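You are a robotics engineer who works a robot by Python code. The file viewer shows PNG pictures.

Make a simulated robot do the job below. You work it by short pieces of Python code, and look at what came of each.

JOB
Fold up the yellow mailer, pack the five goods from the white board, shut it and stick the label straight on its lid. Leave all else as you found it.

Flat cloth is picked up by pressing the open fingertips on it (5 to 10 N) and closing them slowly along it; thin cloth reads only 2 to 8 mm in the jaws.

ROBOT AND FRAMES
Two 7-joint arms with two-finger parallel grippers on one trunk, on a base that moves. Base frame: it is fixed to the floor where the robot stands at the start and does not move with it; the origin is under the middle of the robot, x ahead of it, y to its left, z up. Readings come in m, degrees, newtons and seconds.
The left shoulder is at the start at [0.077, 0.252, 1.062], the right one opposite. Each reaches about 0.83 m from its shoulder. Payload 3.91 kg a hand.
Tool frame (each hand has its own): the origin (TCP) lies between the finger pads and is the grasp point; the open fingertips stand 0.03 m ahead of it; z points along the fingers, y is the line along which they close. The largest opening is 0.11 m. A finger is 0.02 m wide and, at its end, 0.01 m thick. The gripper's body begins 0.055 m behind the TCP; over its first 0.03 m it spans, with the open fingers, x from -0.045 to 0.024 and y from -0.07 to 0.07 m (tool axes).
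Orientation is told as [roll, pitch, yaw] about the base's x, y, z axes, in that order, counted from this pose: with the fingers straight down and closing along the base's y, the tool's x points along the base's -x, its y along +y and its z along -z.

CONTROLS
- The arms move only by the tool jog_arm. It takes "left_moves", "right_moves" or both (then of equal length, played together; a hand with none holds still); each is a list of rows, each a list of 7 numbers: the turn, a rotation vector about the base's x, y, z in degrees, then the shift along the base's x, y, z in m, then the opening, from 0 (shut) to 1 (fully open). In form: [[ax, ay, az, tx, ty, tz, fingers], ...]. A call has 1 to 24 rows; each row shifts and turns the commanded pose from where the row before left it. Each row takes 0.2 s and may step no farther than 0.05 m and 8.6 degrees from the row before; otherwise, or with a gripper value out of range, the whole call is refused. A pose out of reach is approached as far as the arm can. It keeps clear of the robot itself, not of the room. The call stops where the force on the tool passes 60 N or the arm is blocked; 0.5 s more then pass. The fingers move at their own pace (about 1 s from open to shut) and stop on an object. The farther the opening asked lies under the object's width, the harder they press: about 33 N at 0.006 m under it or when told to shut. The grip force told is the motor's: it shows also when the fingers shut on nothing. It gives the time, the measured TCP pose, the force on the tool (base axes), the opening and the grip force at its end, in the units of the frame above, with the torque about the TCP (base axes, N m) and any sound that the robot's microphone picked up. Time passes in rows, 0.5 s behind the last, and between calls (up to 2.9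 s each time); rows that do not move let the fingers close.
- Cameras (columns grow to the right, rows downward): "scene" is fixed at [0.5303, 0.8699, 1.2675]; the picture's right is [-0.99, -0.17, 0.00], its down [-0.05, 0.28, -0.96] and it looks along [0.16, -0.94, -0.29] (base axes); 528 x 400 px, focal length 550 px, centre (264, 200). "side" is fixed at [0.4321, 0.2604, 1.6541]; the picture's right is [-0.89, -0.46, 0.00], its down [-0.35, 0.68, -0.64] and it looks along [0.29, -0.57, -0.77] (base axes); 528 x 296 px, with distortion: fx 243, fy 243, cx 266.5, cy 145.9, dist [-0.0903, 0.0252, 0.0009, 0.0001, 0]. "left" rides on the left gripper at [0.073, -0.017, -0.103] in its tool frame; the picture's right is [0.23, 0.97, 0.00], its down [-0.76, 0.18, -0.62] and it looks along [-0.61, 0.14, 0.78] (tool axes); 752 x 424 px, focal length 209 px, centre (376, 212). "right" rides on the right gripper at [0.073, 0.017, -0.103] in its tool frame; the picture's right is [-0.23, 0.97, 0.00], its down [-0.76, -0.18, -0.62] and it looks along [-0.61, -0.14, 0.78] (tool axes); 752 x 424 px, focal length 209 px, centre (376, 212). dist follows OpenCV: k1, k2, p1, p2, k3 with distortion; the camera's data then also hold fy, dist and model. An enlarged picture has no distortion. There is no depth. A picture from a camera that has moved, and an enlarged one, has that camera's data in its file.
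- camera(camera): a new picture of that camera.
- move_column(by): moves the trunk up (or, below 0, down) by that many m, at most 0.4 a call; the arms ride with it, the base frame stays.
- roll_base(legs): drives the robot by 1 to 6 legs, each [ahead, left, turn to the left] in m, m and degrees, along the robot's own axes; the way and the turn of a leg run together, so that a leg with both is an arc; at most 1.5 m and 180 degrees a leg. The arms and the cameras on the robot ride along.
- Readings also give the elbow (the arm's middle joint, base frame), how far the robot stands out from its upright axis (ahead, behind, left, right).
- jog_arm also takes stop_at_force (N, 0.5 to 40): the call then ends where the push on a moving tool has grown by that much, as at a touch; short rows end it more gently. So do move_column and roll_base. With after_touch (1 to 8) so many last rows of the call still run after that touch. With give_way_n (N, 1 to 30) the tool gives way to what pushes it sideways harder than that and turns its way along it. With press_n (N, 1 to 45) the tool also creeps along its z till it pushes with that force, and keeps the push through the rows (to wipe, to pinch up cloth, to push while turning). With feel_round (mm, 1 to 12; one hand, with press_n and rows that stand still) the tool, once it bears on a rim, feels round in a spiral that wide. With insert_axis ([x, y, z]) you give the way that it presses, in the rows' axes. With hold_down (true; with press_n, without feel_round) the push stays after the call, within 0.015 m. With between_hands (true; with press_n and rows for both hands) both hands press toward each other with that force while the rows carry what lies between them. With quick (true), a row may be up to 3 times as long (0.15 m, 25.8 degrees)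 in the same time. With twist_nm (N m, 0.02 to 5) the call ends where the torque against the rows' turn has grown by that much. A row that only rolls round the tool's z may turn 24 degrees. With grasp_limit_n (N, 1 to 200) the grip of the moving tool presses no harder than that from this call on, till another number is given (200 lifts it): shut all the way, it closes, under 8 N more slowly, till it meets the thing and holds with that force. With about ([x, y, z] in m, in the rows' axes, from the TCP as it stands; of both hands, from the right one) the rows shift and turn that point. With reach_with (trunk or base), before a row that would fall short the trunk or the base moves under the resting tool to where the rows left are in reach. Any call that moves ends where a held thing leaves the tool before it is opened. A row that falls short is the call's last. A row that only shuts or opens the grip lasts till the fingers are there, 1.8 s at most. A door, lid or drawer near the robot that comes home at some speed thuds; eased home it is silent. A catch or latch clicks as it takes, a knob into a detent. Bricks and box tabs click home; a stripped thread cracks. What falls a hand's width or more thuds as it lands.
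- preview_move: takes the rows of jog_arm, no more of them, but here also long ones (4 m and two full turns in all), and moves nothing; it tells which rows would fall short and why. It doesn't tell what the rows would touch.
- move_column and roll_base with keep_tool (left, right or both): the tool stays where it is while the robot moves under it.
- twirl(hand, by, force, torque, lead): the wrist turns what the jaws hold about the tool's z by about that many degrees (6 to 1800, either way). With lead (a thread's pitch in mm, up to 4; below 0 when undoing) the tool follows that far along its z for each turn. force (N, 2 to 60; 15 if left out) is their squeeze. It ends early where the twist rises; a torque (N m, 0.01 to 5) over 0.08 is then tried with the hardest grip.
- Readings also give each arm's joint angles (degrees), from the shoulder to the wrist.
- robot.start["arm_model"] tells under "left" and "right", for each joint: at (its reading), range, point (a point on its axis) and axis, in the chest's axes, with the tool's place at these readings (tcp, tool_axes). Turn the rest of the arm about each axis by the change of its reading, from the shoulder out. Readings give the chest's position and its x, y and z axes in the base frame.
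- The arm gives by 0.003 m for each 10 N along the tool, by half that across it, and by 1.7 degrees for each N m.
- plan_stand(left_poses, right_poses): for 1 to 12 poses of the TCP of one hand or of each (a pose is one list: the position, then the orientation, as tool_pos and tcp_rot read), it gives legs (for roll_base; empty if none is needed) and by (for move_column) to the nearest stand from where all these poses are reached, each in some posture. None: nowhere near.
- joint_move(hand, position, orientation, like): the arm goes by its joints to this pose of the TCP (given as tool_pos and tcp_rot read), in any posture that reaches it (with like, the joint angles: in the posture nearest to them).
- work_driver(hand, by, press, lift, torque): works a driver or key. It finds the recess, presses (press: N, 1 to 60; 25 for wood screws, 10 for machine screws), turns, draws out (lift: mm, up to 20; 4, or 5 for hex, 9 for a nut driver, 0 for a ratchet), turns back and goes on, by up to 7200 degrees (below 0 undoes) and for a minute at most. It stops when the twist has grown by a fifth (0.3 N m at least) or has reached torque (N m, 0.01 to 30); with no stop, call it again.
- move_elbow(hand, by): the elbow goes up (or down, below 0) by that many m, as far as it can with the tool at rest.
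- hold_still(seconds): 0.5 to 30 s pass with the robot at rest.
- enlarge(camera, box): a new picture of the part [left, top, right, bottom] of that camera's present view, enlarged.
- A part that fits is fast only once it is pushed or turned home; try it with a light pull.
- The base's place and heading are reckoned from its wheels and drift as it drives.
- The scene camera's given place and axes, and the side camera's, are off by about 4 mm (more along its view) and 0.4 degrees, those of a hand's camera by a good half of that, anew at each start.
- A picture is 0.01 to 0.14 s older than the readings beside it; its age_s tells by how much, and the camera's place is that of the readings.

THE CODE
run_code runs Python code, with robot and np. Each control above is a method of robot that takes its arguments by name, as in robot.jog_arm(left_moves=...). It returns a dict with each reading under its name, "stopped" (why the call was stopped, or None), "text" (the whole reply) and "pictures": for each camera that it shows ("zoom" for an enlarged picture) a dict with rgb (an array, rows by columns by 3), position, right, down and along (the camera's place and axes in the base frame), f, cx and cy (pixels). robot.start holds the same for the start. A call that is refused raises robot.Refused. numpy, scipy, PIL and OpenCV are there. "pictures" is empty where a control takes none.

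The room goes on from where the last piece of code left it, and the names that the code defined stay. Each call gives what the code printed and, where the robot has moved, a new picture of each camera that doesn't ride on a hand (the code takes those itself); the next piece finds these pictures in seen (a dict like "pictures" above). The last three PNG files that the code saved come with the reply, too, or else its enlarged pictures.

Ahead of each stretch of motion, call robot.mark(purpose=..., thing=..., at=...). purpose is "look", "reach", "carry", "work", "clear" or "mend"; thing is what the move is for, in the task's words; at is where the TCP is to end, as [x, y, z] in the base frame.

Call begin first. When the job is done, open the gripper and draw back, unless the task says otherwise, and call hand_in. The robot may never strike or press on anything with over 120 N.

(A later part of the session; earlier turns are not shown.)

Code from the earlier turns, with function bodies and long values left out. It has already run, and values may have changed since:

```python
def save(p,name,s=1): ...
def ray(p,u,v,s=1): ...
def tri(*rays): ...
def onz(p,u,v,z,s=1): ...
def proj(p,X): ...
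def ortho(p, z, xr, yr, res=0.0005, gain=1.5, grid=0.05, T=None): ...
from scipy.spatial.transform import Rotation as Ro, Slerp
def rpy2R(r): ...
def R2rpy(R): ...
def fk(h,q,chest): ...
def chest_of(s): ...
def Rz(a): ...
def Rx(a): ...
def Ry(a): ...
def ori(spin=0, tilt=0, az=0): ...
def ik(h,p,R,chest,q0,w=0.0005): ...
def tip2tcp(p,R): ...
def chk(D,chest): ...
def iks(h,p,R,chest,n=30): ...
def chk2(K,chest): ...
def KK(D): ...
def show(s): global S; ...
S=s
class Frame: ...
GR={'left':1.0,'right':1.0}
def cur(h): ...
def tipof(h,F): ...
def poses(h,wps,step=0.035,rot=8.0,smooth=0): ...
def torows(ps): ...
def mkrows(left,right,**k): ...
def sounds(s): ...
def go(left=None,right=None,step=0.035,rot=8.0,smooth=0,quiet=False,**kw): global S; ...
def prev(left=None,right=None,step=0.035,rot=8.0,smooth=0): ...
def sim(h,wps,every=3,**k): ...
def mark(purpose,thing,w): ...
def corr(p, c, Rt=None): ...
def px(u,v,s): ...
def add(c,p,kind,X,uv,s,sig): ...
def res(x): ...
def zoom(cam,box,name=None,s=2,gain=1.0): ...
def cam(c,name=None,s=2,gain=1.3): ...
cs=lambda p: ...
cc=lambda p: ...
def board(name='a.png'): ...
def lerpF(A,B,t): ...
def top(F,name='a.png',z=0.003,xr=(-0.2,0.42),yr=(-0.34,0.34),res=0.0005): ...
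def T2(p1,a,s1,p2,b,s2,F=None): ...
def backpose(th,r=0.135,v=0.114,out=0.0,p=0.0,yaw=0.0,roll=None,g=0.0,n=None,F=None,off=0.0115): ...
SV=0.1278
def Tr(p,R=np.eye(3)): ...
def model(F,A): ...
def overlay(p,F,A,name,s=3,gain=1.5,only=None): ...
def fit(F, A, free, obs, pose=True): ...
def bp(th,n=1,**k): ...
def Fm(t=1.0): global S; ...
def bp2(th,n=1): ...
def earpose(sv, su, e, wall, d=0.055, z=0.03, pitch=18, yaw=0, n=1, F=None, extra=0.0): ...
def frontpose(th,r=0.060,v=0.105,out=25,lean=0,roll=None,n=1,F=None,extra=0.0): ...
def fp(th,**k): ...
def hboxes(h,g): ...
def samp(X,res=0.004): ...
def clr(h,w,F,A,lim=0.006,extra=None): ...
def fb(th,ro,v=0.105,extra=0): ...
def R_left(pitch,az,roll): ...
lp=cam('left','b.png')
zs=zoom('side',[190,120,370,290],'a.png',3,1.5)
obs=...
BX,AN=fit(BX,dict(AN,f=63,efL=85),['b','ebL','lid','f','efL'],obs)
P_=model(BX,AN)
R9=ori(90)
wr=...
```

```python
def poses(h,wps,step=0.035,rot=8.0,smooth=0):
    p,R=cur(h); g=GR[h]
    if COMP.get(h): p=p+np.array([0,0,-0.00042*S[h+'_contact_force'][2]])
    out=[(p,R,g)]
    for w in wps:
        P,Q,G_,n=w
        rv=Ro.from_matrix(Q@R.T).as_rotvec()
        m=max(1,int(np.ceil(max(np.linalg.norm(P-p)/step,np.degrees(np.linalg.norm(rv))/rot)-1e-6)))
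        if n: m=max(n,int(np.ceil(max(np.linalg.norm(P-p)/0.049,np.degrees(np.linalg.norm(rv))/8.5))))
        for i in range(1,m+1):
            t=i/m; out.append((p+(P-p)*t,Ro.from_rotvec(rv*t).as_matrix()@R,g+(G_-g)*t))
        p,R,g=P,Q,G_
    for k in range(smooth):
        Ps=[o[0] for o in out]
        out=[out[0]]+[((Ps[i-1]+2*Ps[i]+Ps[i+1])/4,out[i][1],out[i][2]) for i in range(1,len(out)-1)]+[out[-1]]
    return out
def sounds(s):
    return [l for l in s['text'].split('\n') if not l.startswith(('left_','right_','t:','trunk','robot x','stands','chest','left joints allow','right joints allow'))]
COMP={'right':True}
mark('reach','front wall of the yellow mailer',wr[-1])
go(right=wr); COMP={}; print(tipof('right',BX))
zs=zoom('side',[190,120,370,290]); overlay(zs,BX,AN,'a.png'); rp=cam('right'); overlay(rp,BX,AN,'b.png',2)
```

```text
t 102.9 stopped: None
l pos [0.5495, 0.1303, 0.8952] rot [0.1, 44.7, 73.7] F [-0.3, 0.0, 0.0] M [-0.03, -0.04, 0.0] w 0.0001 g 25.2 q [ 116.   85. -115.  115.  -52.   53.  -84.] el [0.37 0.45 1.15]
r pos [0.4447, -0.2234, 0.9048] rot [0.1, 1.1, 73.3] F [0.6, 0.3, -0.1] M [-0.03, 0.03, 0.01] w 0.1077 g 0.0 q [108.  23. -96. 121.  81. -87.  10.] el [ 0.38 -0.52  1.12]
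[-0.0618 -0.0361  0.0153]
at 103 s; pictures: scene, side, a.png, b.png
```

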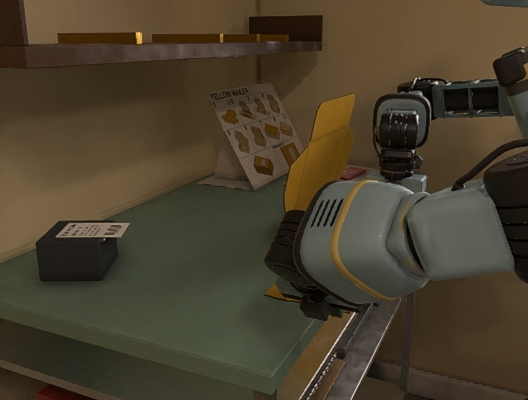

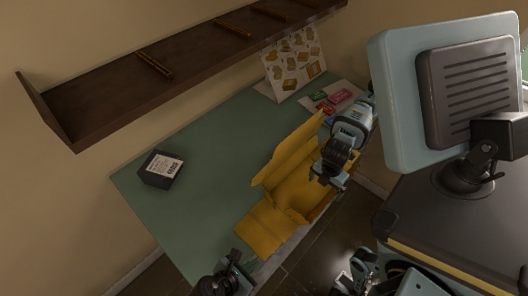

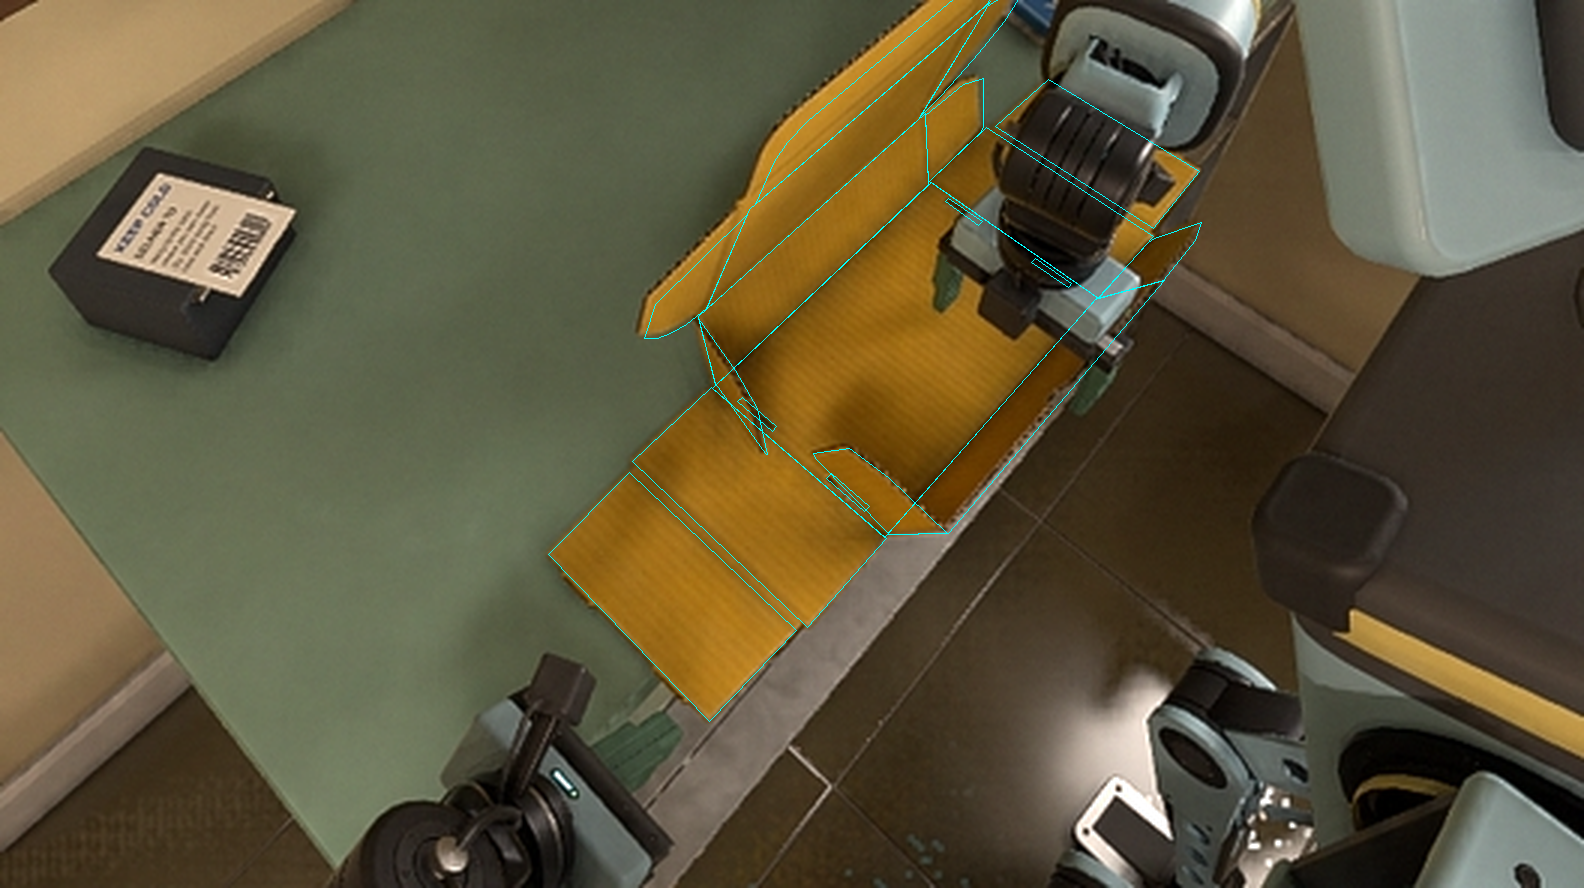

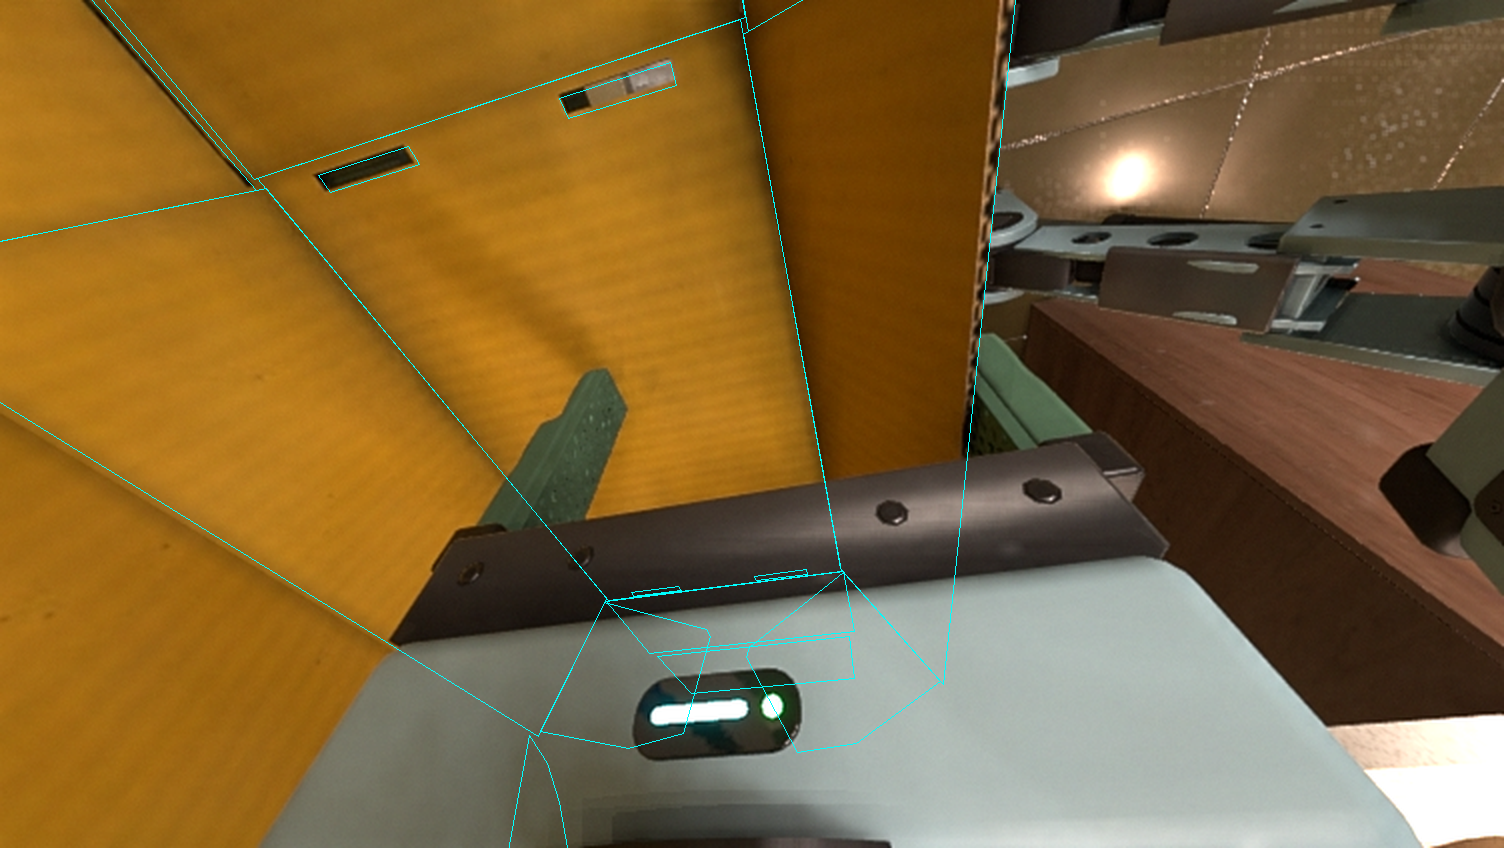

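```python
wr=[BX.pose((-0.062,-0.035,0.003),R9,1.0,2),BX.pose((-0.062,-0.035,0.003),R9,1.0,3),BX.pose((-0.0465,-0.035,0.003),R9,0.72,6),BX.pose((-0.0465,-0.035,0.003),R9,0.72,2)]
mark('work','front wall of the yellow mailer',wr[-1])
go(right=wr,press_n=20,insert_axis=[0,0,-1],hold_down=True); print(tipof('right',BX))
AN.update(f=86,b=77,lid=23)
zs=zoom('side',[190,120,370,290]); overlay(zs,BX,AN,'a.png'); rp=cam('right'); overlay(rp,BX,AN,'b.png',2); lp=cam('left'); overlay(lp,BX,AN,'c.png',2)
```

```text
t 105.6 stopped: None
l pos [0.5484, 0.1306, 0.8954] rot [0.0, 44.7, 73.7] F [-0.4, 0.7, 0.0] M [-0.01, -0.01, -0.05] w 0.0001 g 25.5 q [ 116.   85. -115.  115.  -52.   53.  -84.] el [0.37 0.45 1.15]
r pos [0.4585, -0.2269, 0.8917] rot [-1.4, -0.4, 73.2] F [-7.5, -1.6, 19.9] M [-0.38, -0.62, -0.19] w 0.0782 g 0.0 q [107.  24. -97. 119.  78. -85.   8.] el [ 0.37 -0.53  1.11]
[-0.0468 -0.0347  0.0022]
at 106 s; pictures: scene, side, a.png, b.png, c.png
```

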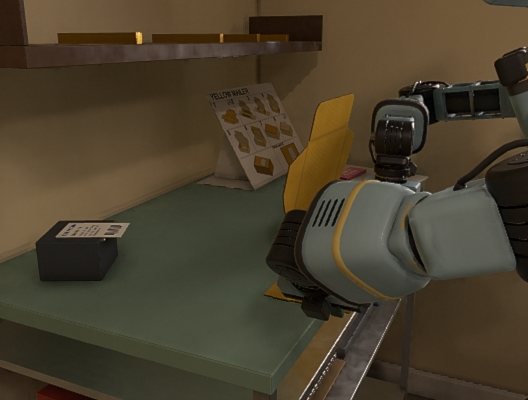

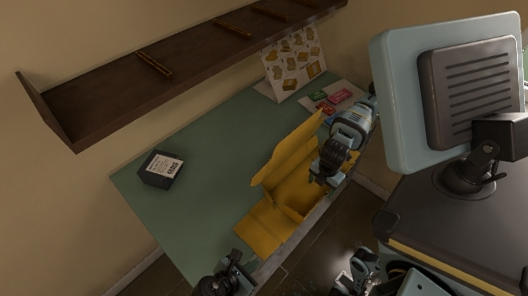

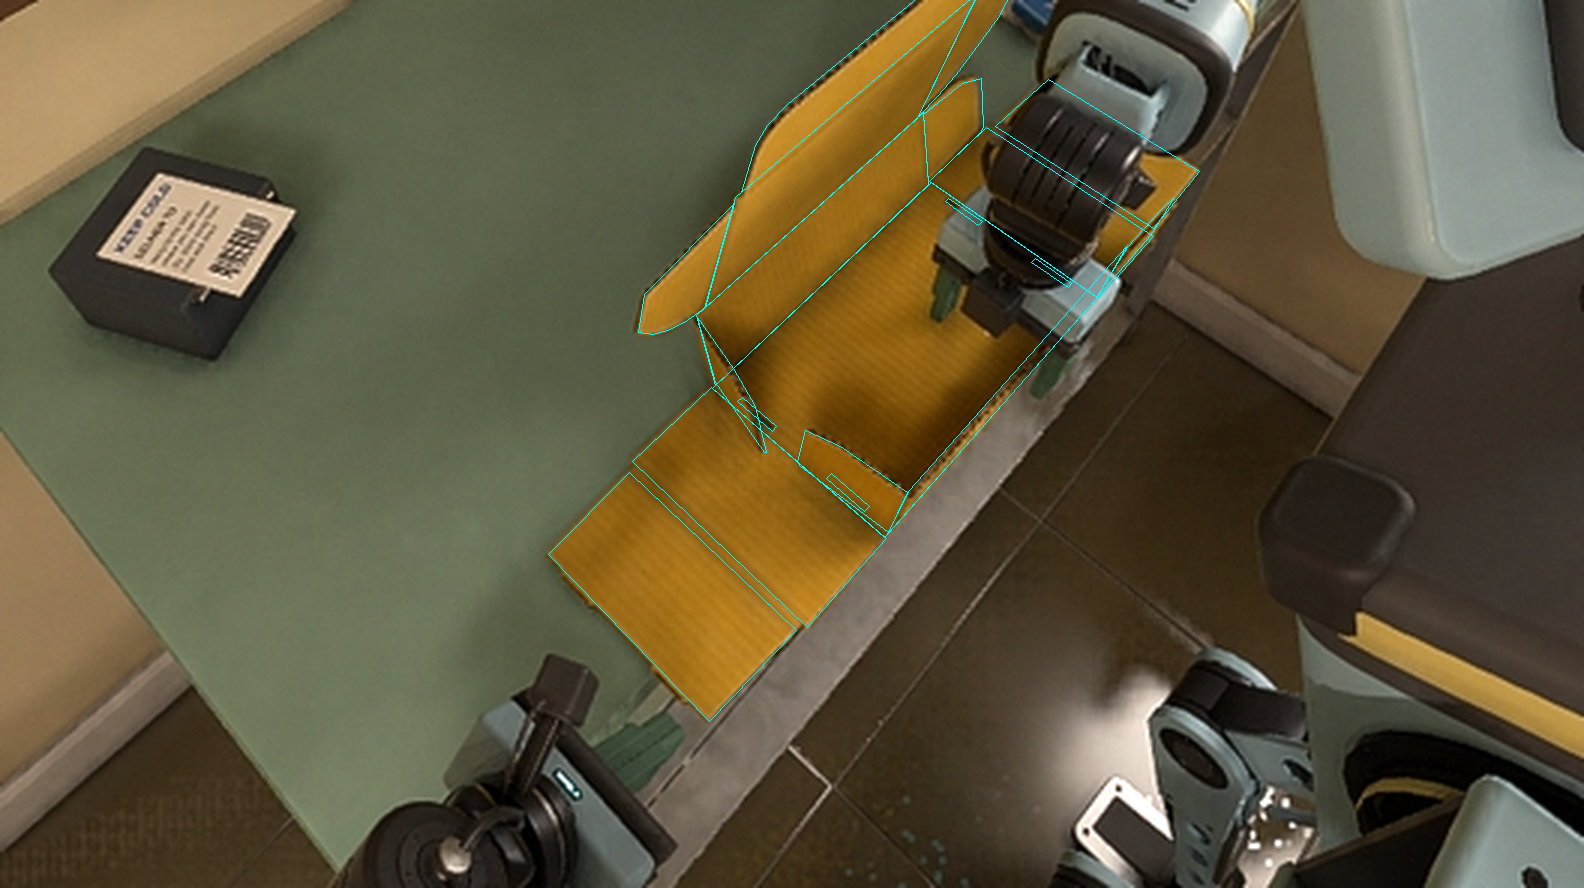

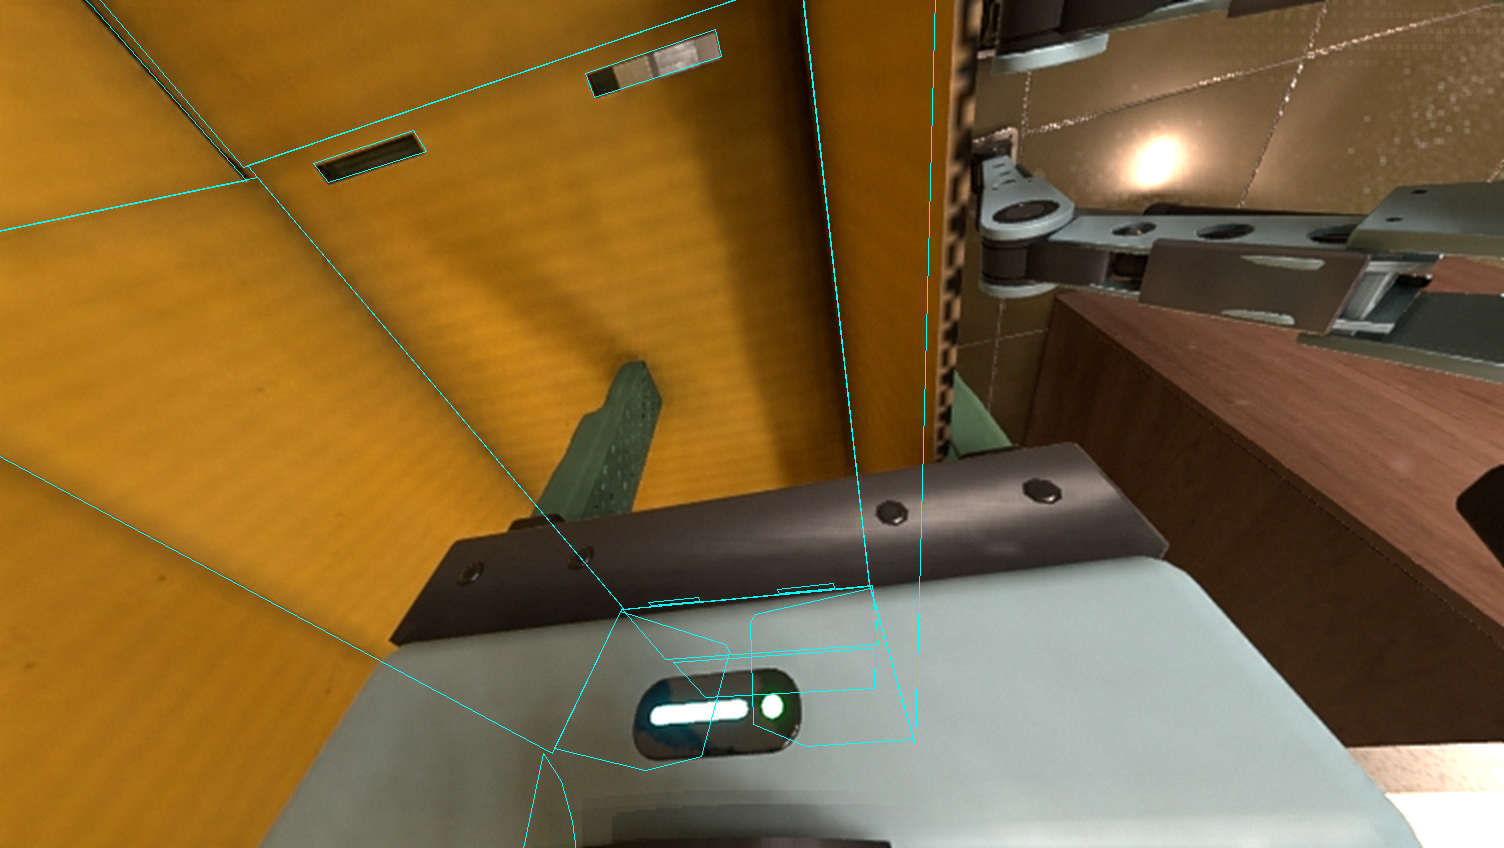

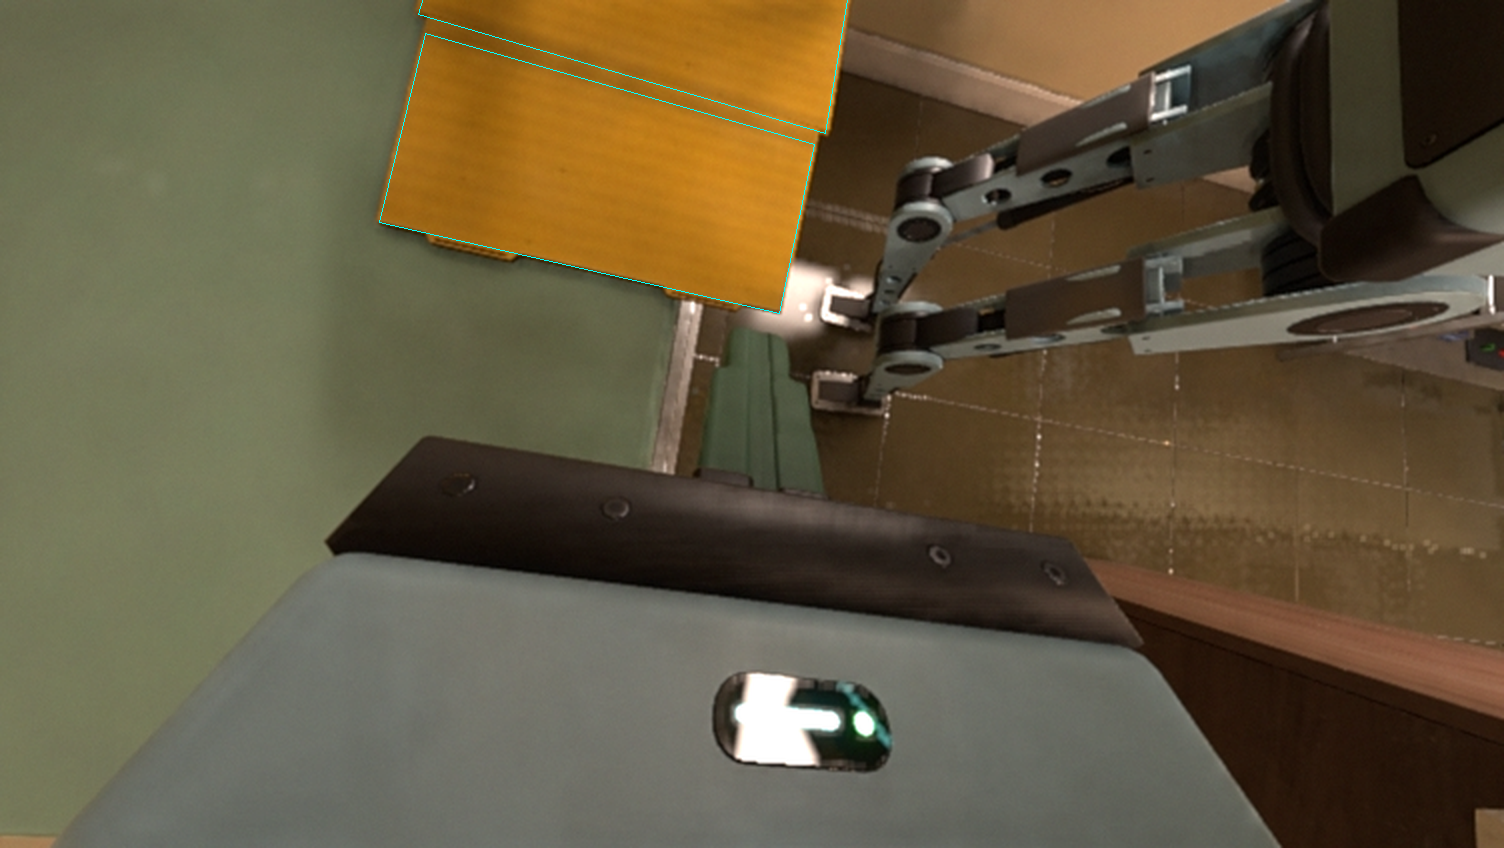

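```python
def R_side(sv,pitch,roll):
    R=R_left(pitch,-90,roll)
    if sv>0: return R
    M=np.diag([1,-1,1.]); return M@R@np.diag([1,-1,1.])
def hook(sv,al,u,p,roll,ell=0.022,g=0,n=1,F=None,drop=0.0):
    a=np.radians(al); m=np.radians(max(al,p)); pr=np.radians(p); rr=np.radians(roll)
    U=np.array([SV,0.0015])+0.1607*np.array([np.cos(a),np.sin(a)])+(0.0015+drop)*np.array([np.sin(a),-np.cos(a)])-ell*np.array([np.cos(m),np.sin(m)])
    C=U+0.01*(abs(np.cos(rr))+abs(np.sin(rr)))*np.array([np.sin(pr),-np.cos(pr)])
    return (F or BX).pose((u,sv*C[0],C[1]),R_side(sv,p,roll),g,n)
def hk(sv,al,**k): return hook(sv,al,np.interp(al,[0,15,88],[-0.062,-0.060,-0.015]),np.interp(al,[0,45,88],[45,54,72]),np.interp(al,[0,20,88],[0,-8,-90]),**k)
w0=[BX.pose((-0.062,0.305,-0.012),R_side(1,45,0),0,2),hk(1,0,drop=0.006,n=2)]
als=[0,5,11,17,23,29,35,41,47,53,59,65,71,77,83,88]
w1=[hk(1,a) for a in als]
for w in w0: print(clr('left',w,BX,AN,lim=0.004))
for a,w in list(zip(als,w1))[::2]+[(88,w1[-1])]: print(a,clr('left',w,BX,dict(AN,oL=a),lim=0.004))
sim('left',w0+w1); prev(left=w0+w1)
```

```text
root+/iL 3, root-/iL 3
0 tip+/iL -1, root+/iL 0, tip-/iL -1, root-/iL 0
11 tip+/iL 0, root+/iL 1, tip-/iL -0, root-/iL 1
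23 tip+/iL 2, root+/iL 2, tip-/iL -0, root-/iL 1
35 tip-/iL -0, root-/iL 1
47 tip-/iL 0, root-/iL 1
59 tip-/iL 0, root-/iL 1
71 tip-/iL 1, root-/iL 2
83 tip-/iL 0, root-/iL 2
88 tip-/iL 0, root-/iL 3
0 [ 116.   85. -115.  115.  -52.   53.  -84.] e 0.000 0.0 el [0.24 0.53 0.29] wr [0.5  0.41 0.17]
3 [ 111.   80. -117.  114.  -52.   46.  -86.] e 0.000 0.0 el [0.26 0.53 0.28] wr [0.5  0.39 0.14]
6 [ 113.   80. -117.  117.  -55.   46.  -83.] e 0.000 0.0 el [0.27 0.53 0.28] wr [0.5  0.37 0.15]
9 [ 120.   81. -113.  122.  -61.   52.  -79.] e 0.000 0.0 el [0.27 0.53 0.3 ] wr [0.5  0.35 0.21]
12 [ 124.   77. -109.  125.  -64.   56.  -88.] e 0.000 0.0 el [0.29 0.52 0.31] wr [0.51 0.32 0.26]
15 [ 129.   68. -106.  126.  -68.   60.  -95.] e 0.000 0.0 el [0.33 0.5  0.33] wr [0.52 0.26 0.3 ]
18 [ 132.   56. -103.  125.  -72.   65. -104.] e 0.000 0.0 el [0.39 0.46 0.36] wr [0.53 0.19 0.33]
20 [ 132.   48. -102.  122.  -73.   68. -110.] e 0.000 0.0 el [0.42 0.43 0.37] wr [0.54 0.15 0.35]
rows 20 every row is in reach
at 106 s; pictures: scene, side
```

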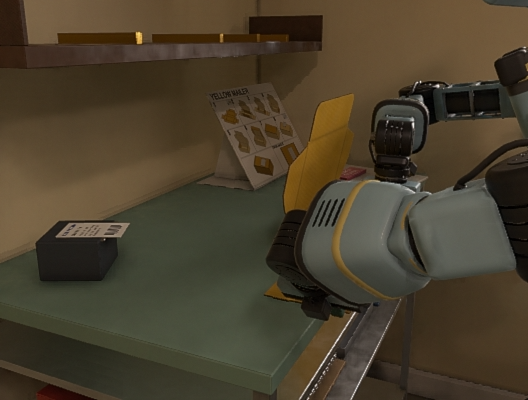

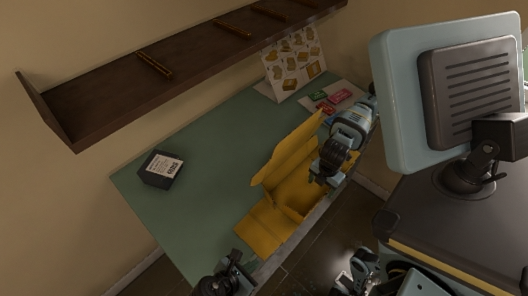

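```python
w0=[BX.pose((-0.062,0.305,-0.014),R_side(1,45,0),0,2),hk(1,0,drop=0.006,ell=0.026,n=2)]
w1=[hk(1,a,ell=0.026) for a in als]
mark('work','left side wall of the yellow mailer',w1[-1])
go(left=w0+w1[:12]); print(tipof('left',BX))
A2=dict(AN,oL=62,iL=6)
zs=zoom('side',[190,120,370,290]); overlay(zs,BX,A2,'a.png'); lp=cam('left'); overlay(lp,BX,A2,'c.png',2); zc=zoom('scene',[230,150,440,330]); overlay(zc,BX,A2,'b.png',2.5)
```

```text
t 109.3 stopped: None
l pos [0.5458, 0.0046, 1.0035] rot [-24.5, 12.6, 8.3] F [-0.4, 1.0, 0.2] M [0.01, -0.03, 0.01] w 0.0001 g 24.8 q [ 130.   64. -105.  126.  -70.   62.  -98.] el [0.47 0.38 1.2 ]
r pos [0.4592, -0.2278, 0.8914] rot [-1.4, -0.4, 73.3] F [-5.1, -3.0, 21.1] M [-0.36, -0.71, -0.25] w 0.0785 g 0.1 q [107.  23. -97. 118.  78. -85.   8.] el [ 0.38 -0.52  1.11]
[-0.0301  0.1981  0.1174]
at 109 s; pictures: scene, side, a.png, c.png, b.png
```

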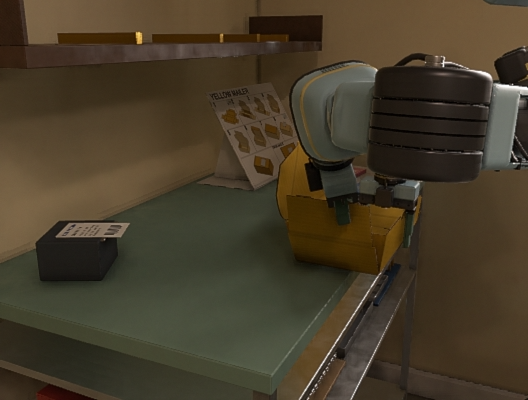

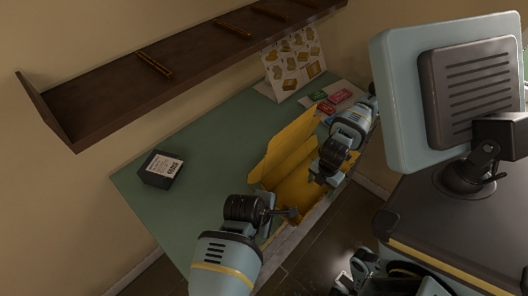

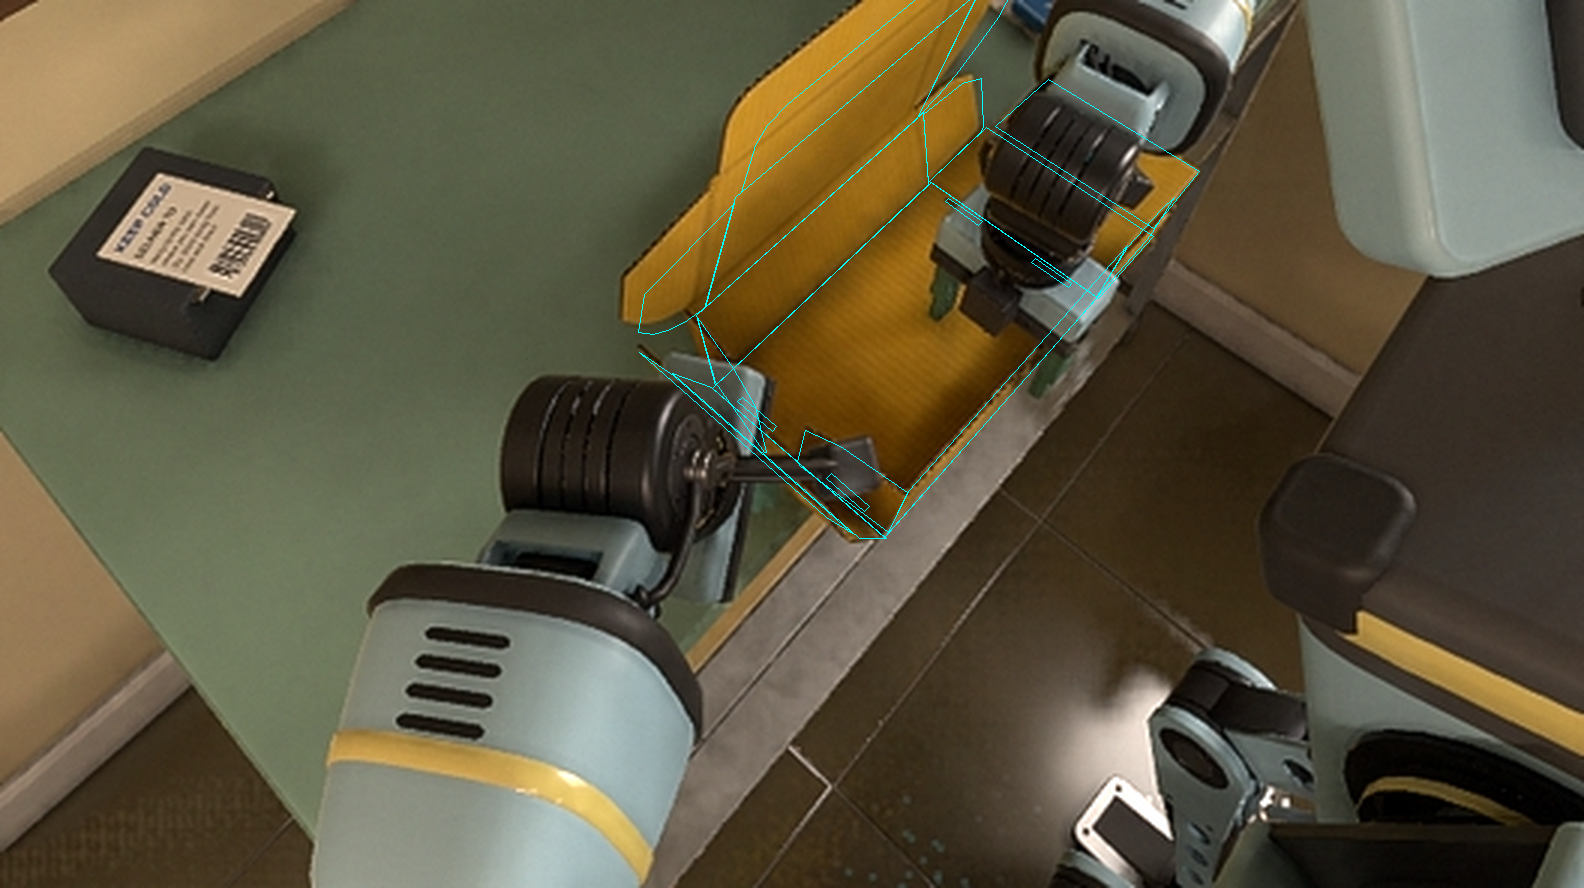

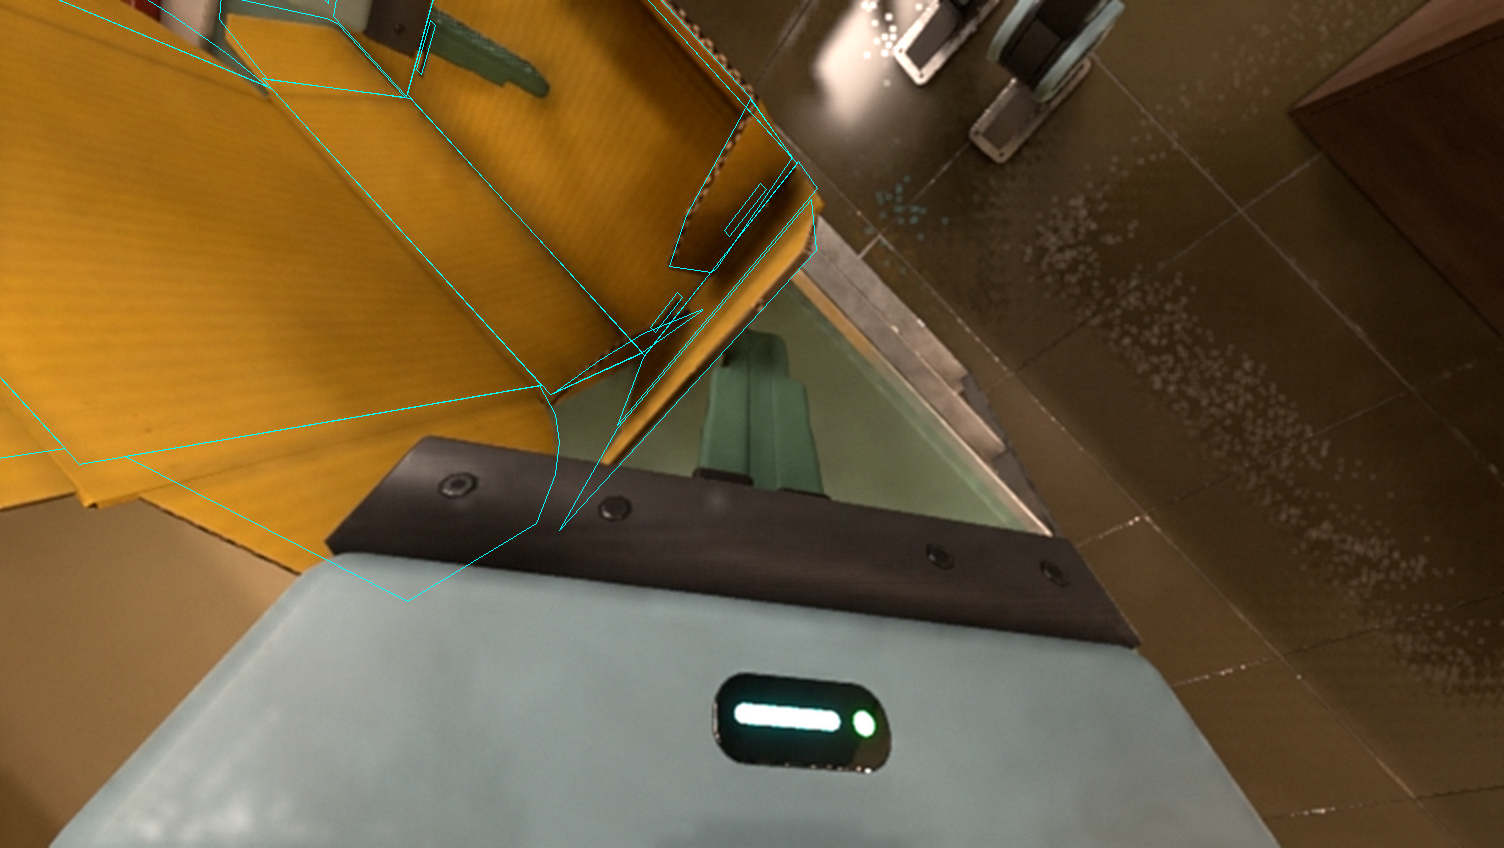

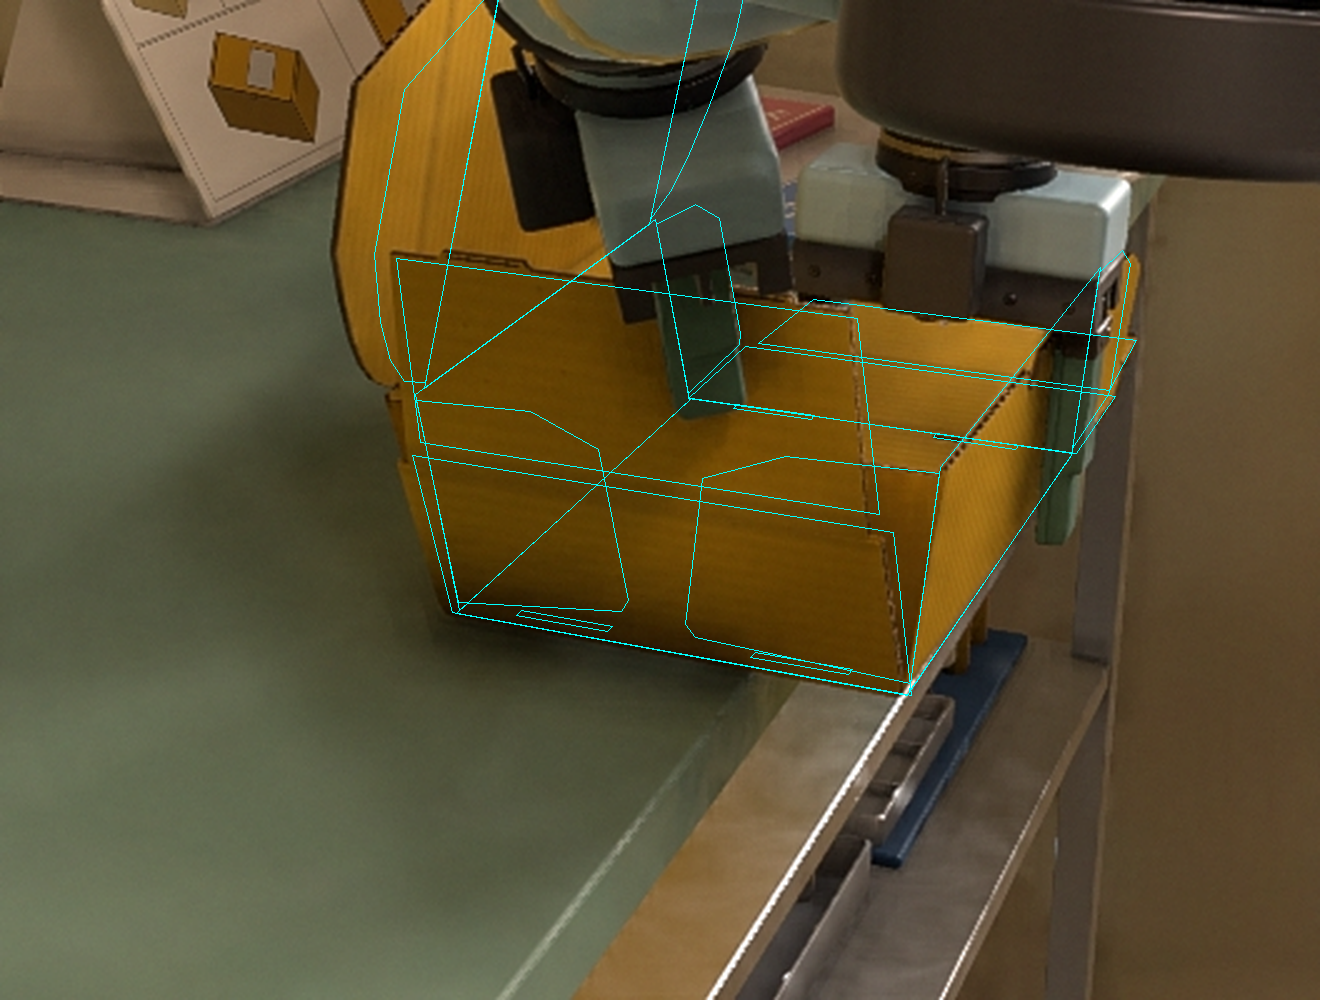

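```python
import inspect
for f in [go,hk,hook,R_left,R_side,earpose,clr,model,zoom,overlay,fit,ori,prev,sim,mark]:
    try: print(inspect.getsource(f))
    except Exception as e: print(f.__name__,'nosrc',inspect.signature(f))
print(AN, GR, COMP)
for w in w1: print(w)
zoom('side',[190,120,370,290],'a'); zoom('scene',[230,150,440,330],'b')
```

```text
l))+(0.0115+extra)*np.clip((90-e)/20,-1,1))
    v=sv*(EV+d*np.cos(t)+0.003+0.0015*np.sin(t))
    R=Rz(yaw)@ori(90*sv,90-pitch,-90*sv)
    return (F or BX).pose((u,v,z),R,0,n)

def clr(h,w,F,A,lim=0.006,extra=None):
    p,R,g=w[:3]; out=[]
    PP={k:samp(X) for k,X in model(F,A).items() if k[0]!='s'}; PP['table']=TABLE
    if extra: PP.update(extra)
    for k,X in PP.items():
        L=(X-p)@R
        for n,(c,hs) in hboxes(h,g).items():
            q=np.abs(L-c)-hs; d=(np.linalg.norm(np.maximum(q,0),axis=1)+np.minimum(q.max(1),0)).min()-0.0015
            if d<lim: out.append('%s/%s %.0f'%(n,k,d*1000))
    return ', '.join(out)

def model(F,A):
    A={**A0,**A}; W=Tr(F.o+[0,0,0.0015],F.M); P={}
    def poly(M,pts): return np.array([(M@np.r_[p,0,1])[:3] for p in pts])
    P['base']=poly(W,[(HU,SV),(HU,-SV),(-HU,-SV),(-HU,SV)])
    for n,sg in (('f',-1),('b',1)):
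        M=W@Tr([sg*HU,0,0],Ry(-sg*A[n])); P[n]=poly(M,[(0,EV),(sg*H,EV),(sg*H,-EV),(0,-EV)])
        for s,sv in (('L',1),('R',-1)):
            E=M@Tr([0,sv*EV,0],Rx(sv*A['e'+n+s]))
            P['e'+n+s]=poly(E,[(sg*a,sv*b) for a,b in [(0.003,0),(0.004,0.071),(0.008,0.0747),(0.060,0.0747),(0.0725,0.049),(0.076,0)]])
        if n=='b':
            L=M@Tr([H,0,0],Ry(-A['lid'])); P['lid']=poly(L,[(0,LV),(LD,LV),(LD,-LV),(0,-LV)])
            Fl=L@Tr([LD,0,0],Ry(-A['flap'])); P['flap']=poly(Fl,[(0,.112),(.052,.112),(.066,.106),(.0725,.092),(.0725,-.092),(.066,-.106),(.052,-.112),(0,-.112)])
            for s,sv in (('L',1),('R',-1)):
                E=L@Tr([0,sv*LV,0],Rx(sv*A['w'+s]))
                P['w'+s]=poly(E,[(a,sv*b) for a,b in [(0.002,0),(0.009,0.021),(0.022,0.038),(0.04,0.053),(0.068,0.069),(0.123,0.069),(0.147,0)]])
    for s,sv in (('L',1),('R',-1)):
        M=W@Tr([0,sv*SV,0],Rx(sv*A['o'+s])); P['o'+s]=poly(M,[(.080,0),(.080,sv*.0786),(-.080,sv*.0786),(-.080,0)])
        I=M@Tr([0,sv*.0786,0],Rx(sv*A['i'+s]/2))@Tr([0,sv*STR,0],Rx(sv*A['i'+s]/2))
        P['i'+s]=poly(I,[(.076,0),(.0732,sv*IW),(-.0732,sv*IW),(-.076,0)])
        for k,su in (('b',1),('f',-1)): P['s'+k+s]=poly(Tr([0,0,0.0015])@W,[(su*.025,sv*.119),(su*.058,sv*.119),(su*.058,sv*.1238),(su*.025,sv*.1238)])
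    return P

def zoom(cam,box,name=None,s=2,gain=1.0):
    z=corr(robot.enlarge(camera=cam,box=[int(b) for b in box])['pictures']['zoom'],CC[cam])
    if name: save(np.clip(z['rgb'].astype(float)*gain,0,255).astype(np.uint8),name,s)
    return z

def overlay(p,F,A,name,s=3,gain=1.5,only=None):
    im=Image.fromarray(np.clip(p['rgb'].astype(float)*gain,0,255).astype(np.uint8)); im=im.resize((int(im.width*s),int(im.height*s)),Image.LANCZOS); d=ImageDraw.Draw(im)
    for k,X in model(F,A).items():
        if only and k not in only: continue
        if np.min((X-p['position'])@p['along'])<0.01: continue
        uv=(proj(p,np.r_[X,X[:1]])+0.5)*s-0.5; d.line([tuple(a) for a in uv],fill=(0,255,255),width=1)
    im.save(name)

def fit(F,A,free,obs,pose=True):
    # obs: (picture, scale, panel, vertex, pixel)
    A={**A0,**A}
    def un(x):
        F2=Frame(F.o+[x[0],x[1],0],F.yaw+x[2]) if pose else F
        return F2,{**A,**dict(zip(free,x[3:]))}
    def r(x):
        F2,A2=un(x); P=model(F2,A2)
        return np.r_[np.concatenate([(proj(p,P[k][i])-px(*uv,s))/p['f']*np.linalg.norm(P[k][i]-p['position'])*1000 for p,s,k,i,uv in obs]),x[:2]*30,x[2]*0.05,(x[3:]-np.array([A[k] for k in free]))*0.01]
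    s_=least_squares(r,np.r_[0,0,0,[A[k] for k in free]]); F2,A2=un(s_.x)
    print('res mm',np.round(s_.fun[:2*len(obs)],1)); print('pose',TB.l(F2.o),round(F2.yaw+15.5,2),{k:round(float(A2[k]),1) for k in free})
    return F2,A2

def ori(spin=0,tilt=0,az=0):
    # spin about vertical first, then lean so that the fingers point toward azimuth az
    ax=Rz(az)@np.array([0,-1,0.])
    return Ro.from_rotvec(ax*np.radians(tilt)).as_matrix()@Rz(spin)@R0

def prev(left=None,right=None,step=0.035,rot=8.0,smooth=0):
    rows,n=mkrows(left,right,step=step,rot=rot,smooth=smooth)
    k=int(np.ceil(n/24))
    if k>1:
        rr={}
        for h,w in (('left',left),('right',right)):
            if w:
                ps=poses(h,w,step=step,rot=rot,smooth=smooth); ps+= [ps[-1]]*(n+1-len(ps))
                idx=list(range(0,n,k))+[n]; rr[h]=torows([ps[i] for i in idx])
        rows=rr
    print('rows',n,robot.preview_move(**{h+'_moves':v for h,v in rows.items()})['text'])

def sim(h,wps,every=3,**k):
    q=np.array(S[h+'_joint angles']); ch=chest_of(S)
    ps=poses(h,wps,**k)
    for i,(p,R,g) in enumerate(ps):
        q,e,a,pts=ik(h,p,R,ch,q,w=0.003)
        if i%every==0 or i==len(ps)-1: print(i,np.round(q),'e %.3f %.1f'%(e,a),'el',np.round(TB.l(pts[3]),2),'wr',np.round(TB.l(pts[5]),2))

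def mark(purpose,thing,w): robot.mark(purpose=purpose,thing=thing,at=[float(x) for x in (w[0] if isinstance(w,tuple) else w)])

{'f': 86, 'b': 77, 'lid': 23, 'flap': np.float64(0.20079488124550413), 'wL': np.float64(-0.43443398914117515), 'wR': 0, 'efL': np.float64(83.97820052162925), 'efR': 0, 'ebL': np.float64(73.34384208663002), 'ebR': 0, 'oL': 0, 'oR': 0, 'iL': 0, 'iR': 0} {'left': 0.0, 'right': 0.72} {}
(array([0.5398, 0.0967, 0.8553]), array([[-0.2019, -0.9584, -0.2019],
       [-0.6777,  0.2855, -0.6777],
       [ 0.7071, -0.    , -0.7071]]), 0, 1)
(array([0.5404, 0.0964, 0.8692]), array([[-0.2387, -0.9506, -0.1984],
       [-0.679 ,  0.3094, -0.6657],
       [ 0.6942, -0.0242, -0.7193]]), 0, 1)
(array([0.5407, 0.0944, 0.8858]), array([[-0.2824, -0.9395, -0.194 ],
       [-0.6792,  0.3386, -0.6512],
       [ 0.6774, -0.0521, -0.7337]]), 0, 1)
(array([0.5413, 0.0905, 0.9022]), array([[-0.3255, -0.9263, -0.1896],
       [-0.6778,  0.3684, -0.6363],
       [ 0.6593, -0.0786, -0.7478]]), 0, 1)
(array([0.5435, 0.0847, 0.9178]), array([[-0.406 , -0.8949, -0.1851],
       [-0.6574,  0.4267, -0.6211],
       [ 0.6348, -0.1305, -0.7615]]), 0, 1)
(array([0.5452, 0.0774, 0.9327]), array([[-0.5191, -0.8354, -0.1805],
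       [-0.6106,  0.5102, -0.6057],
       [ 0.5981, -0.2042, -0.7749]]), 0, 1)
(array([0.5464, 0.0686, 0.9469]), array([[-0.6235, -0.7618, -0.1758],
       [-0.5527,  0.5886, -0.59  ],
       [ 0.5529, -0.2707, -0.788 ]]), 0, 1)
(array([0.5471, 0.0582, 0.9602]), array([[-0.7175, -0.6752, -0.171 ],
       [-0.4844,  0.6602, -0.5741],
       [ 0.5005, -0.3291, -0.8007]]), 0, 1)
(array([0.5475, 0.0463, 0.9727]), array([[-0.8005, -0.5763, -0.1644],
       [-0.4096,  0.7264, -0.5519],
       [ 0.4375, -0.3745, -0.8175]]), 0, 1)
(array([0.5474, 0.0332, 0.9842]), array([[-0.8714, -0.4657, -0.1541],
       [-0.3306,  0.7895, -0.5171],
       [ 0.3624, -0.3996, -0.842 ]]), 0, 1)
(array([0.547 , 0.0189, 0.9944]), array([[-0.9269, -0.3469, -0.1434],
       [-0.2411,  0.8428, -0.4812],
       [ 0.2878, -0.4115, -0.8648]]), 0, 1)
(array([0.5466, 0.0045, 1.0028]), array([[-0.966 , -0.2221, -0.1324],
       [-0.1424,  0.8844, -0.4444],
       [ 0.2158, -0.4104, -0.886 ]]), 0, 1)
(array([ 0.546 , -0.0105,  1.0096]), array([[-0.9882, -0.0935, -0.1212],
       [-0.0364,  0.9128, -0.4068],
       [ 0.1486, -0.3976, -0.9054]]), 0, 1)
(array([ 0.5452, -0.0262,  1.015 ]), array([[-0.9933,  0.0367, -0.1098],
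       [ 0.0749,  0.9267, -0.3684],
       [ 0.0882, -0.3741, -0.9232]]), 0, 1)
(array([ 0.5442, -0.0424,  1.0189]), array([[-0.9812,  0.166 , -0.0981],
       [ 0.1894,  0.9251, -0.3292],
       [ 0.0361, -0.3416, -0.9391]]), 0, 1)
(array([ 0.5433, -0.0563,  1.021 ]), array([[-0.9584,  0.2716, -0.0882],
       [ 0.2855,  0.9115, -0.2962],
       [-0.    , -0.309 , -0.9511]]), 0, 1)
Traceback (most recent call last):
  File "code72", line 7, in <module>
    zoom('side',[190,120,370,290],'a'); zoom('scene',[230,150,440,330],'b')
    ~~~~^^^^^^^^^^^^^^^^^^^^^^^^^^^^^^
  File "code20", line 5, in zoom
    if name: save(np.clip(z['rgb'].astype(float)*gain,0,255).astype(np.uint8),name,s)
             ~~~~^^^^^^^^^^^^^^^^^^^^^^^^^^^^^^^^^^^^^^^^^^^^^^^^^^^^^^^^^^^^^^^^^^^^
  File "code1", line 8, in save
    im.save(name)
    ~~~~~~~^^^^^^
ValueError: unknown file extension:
at 109 s; pictures: 189_zoom.png
```

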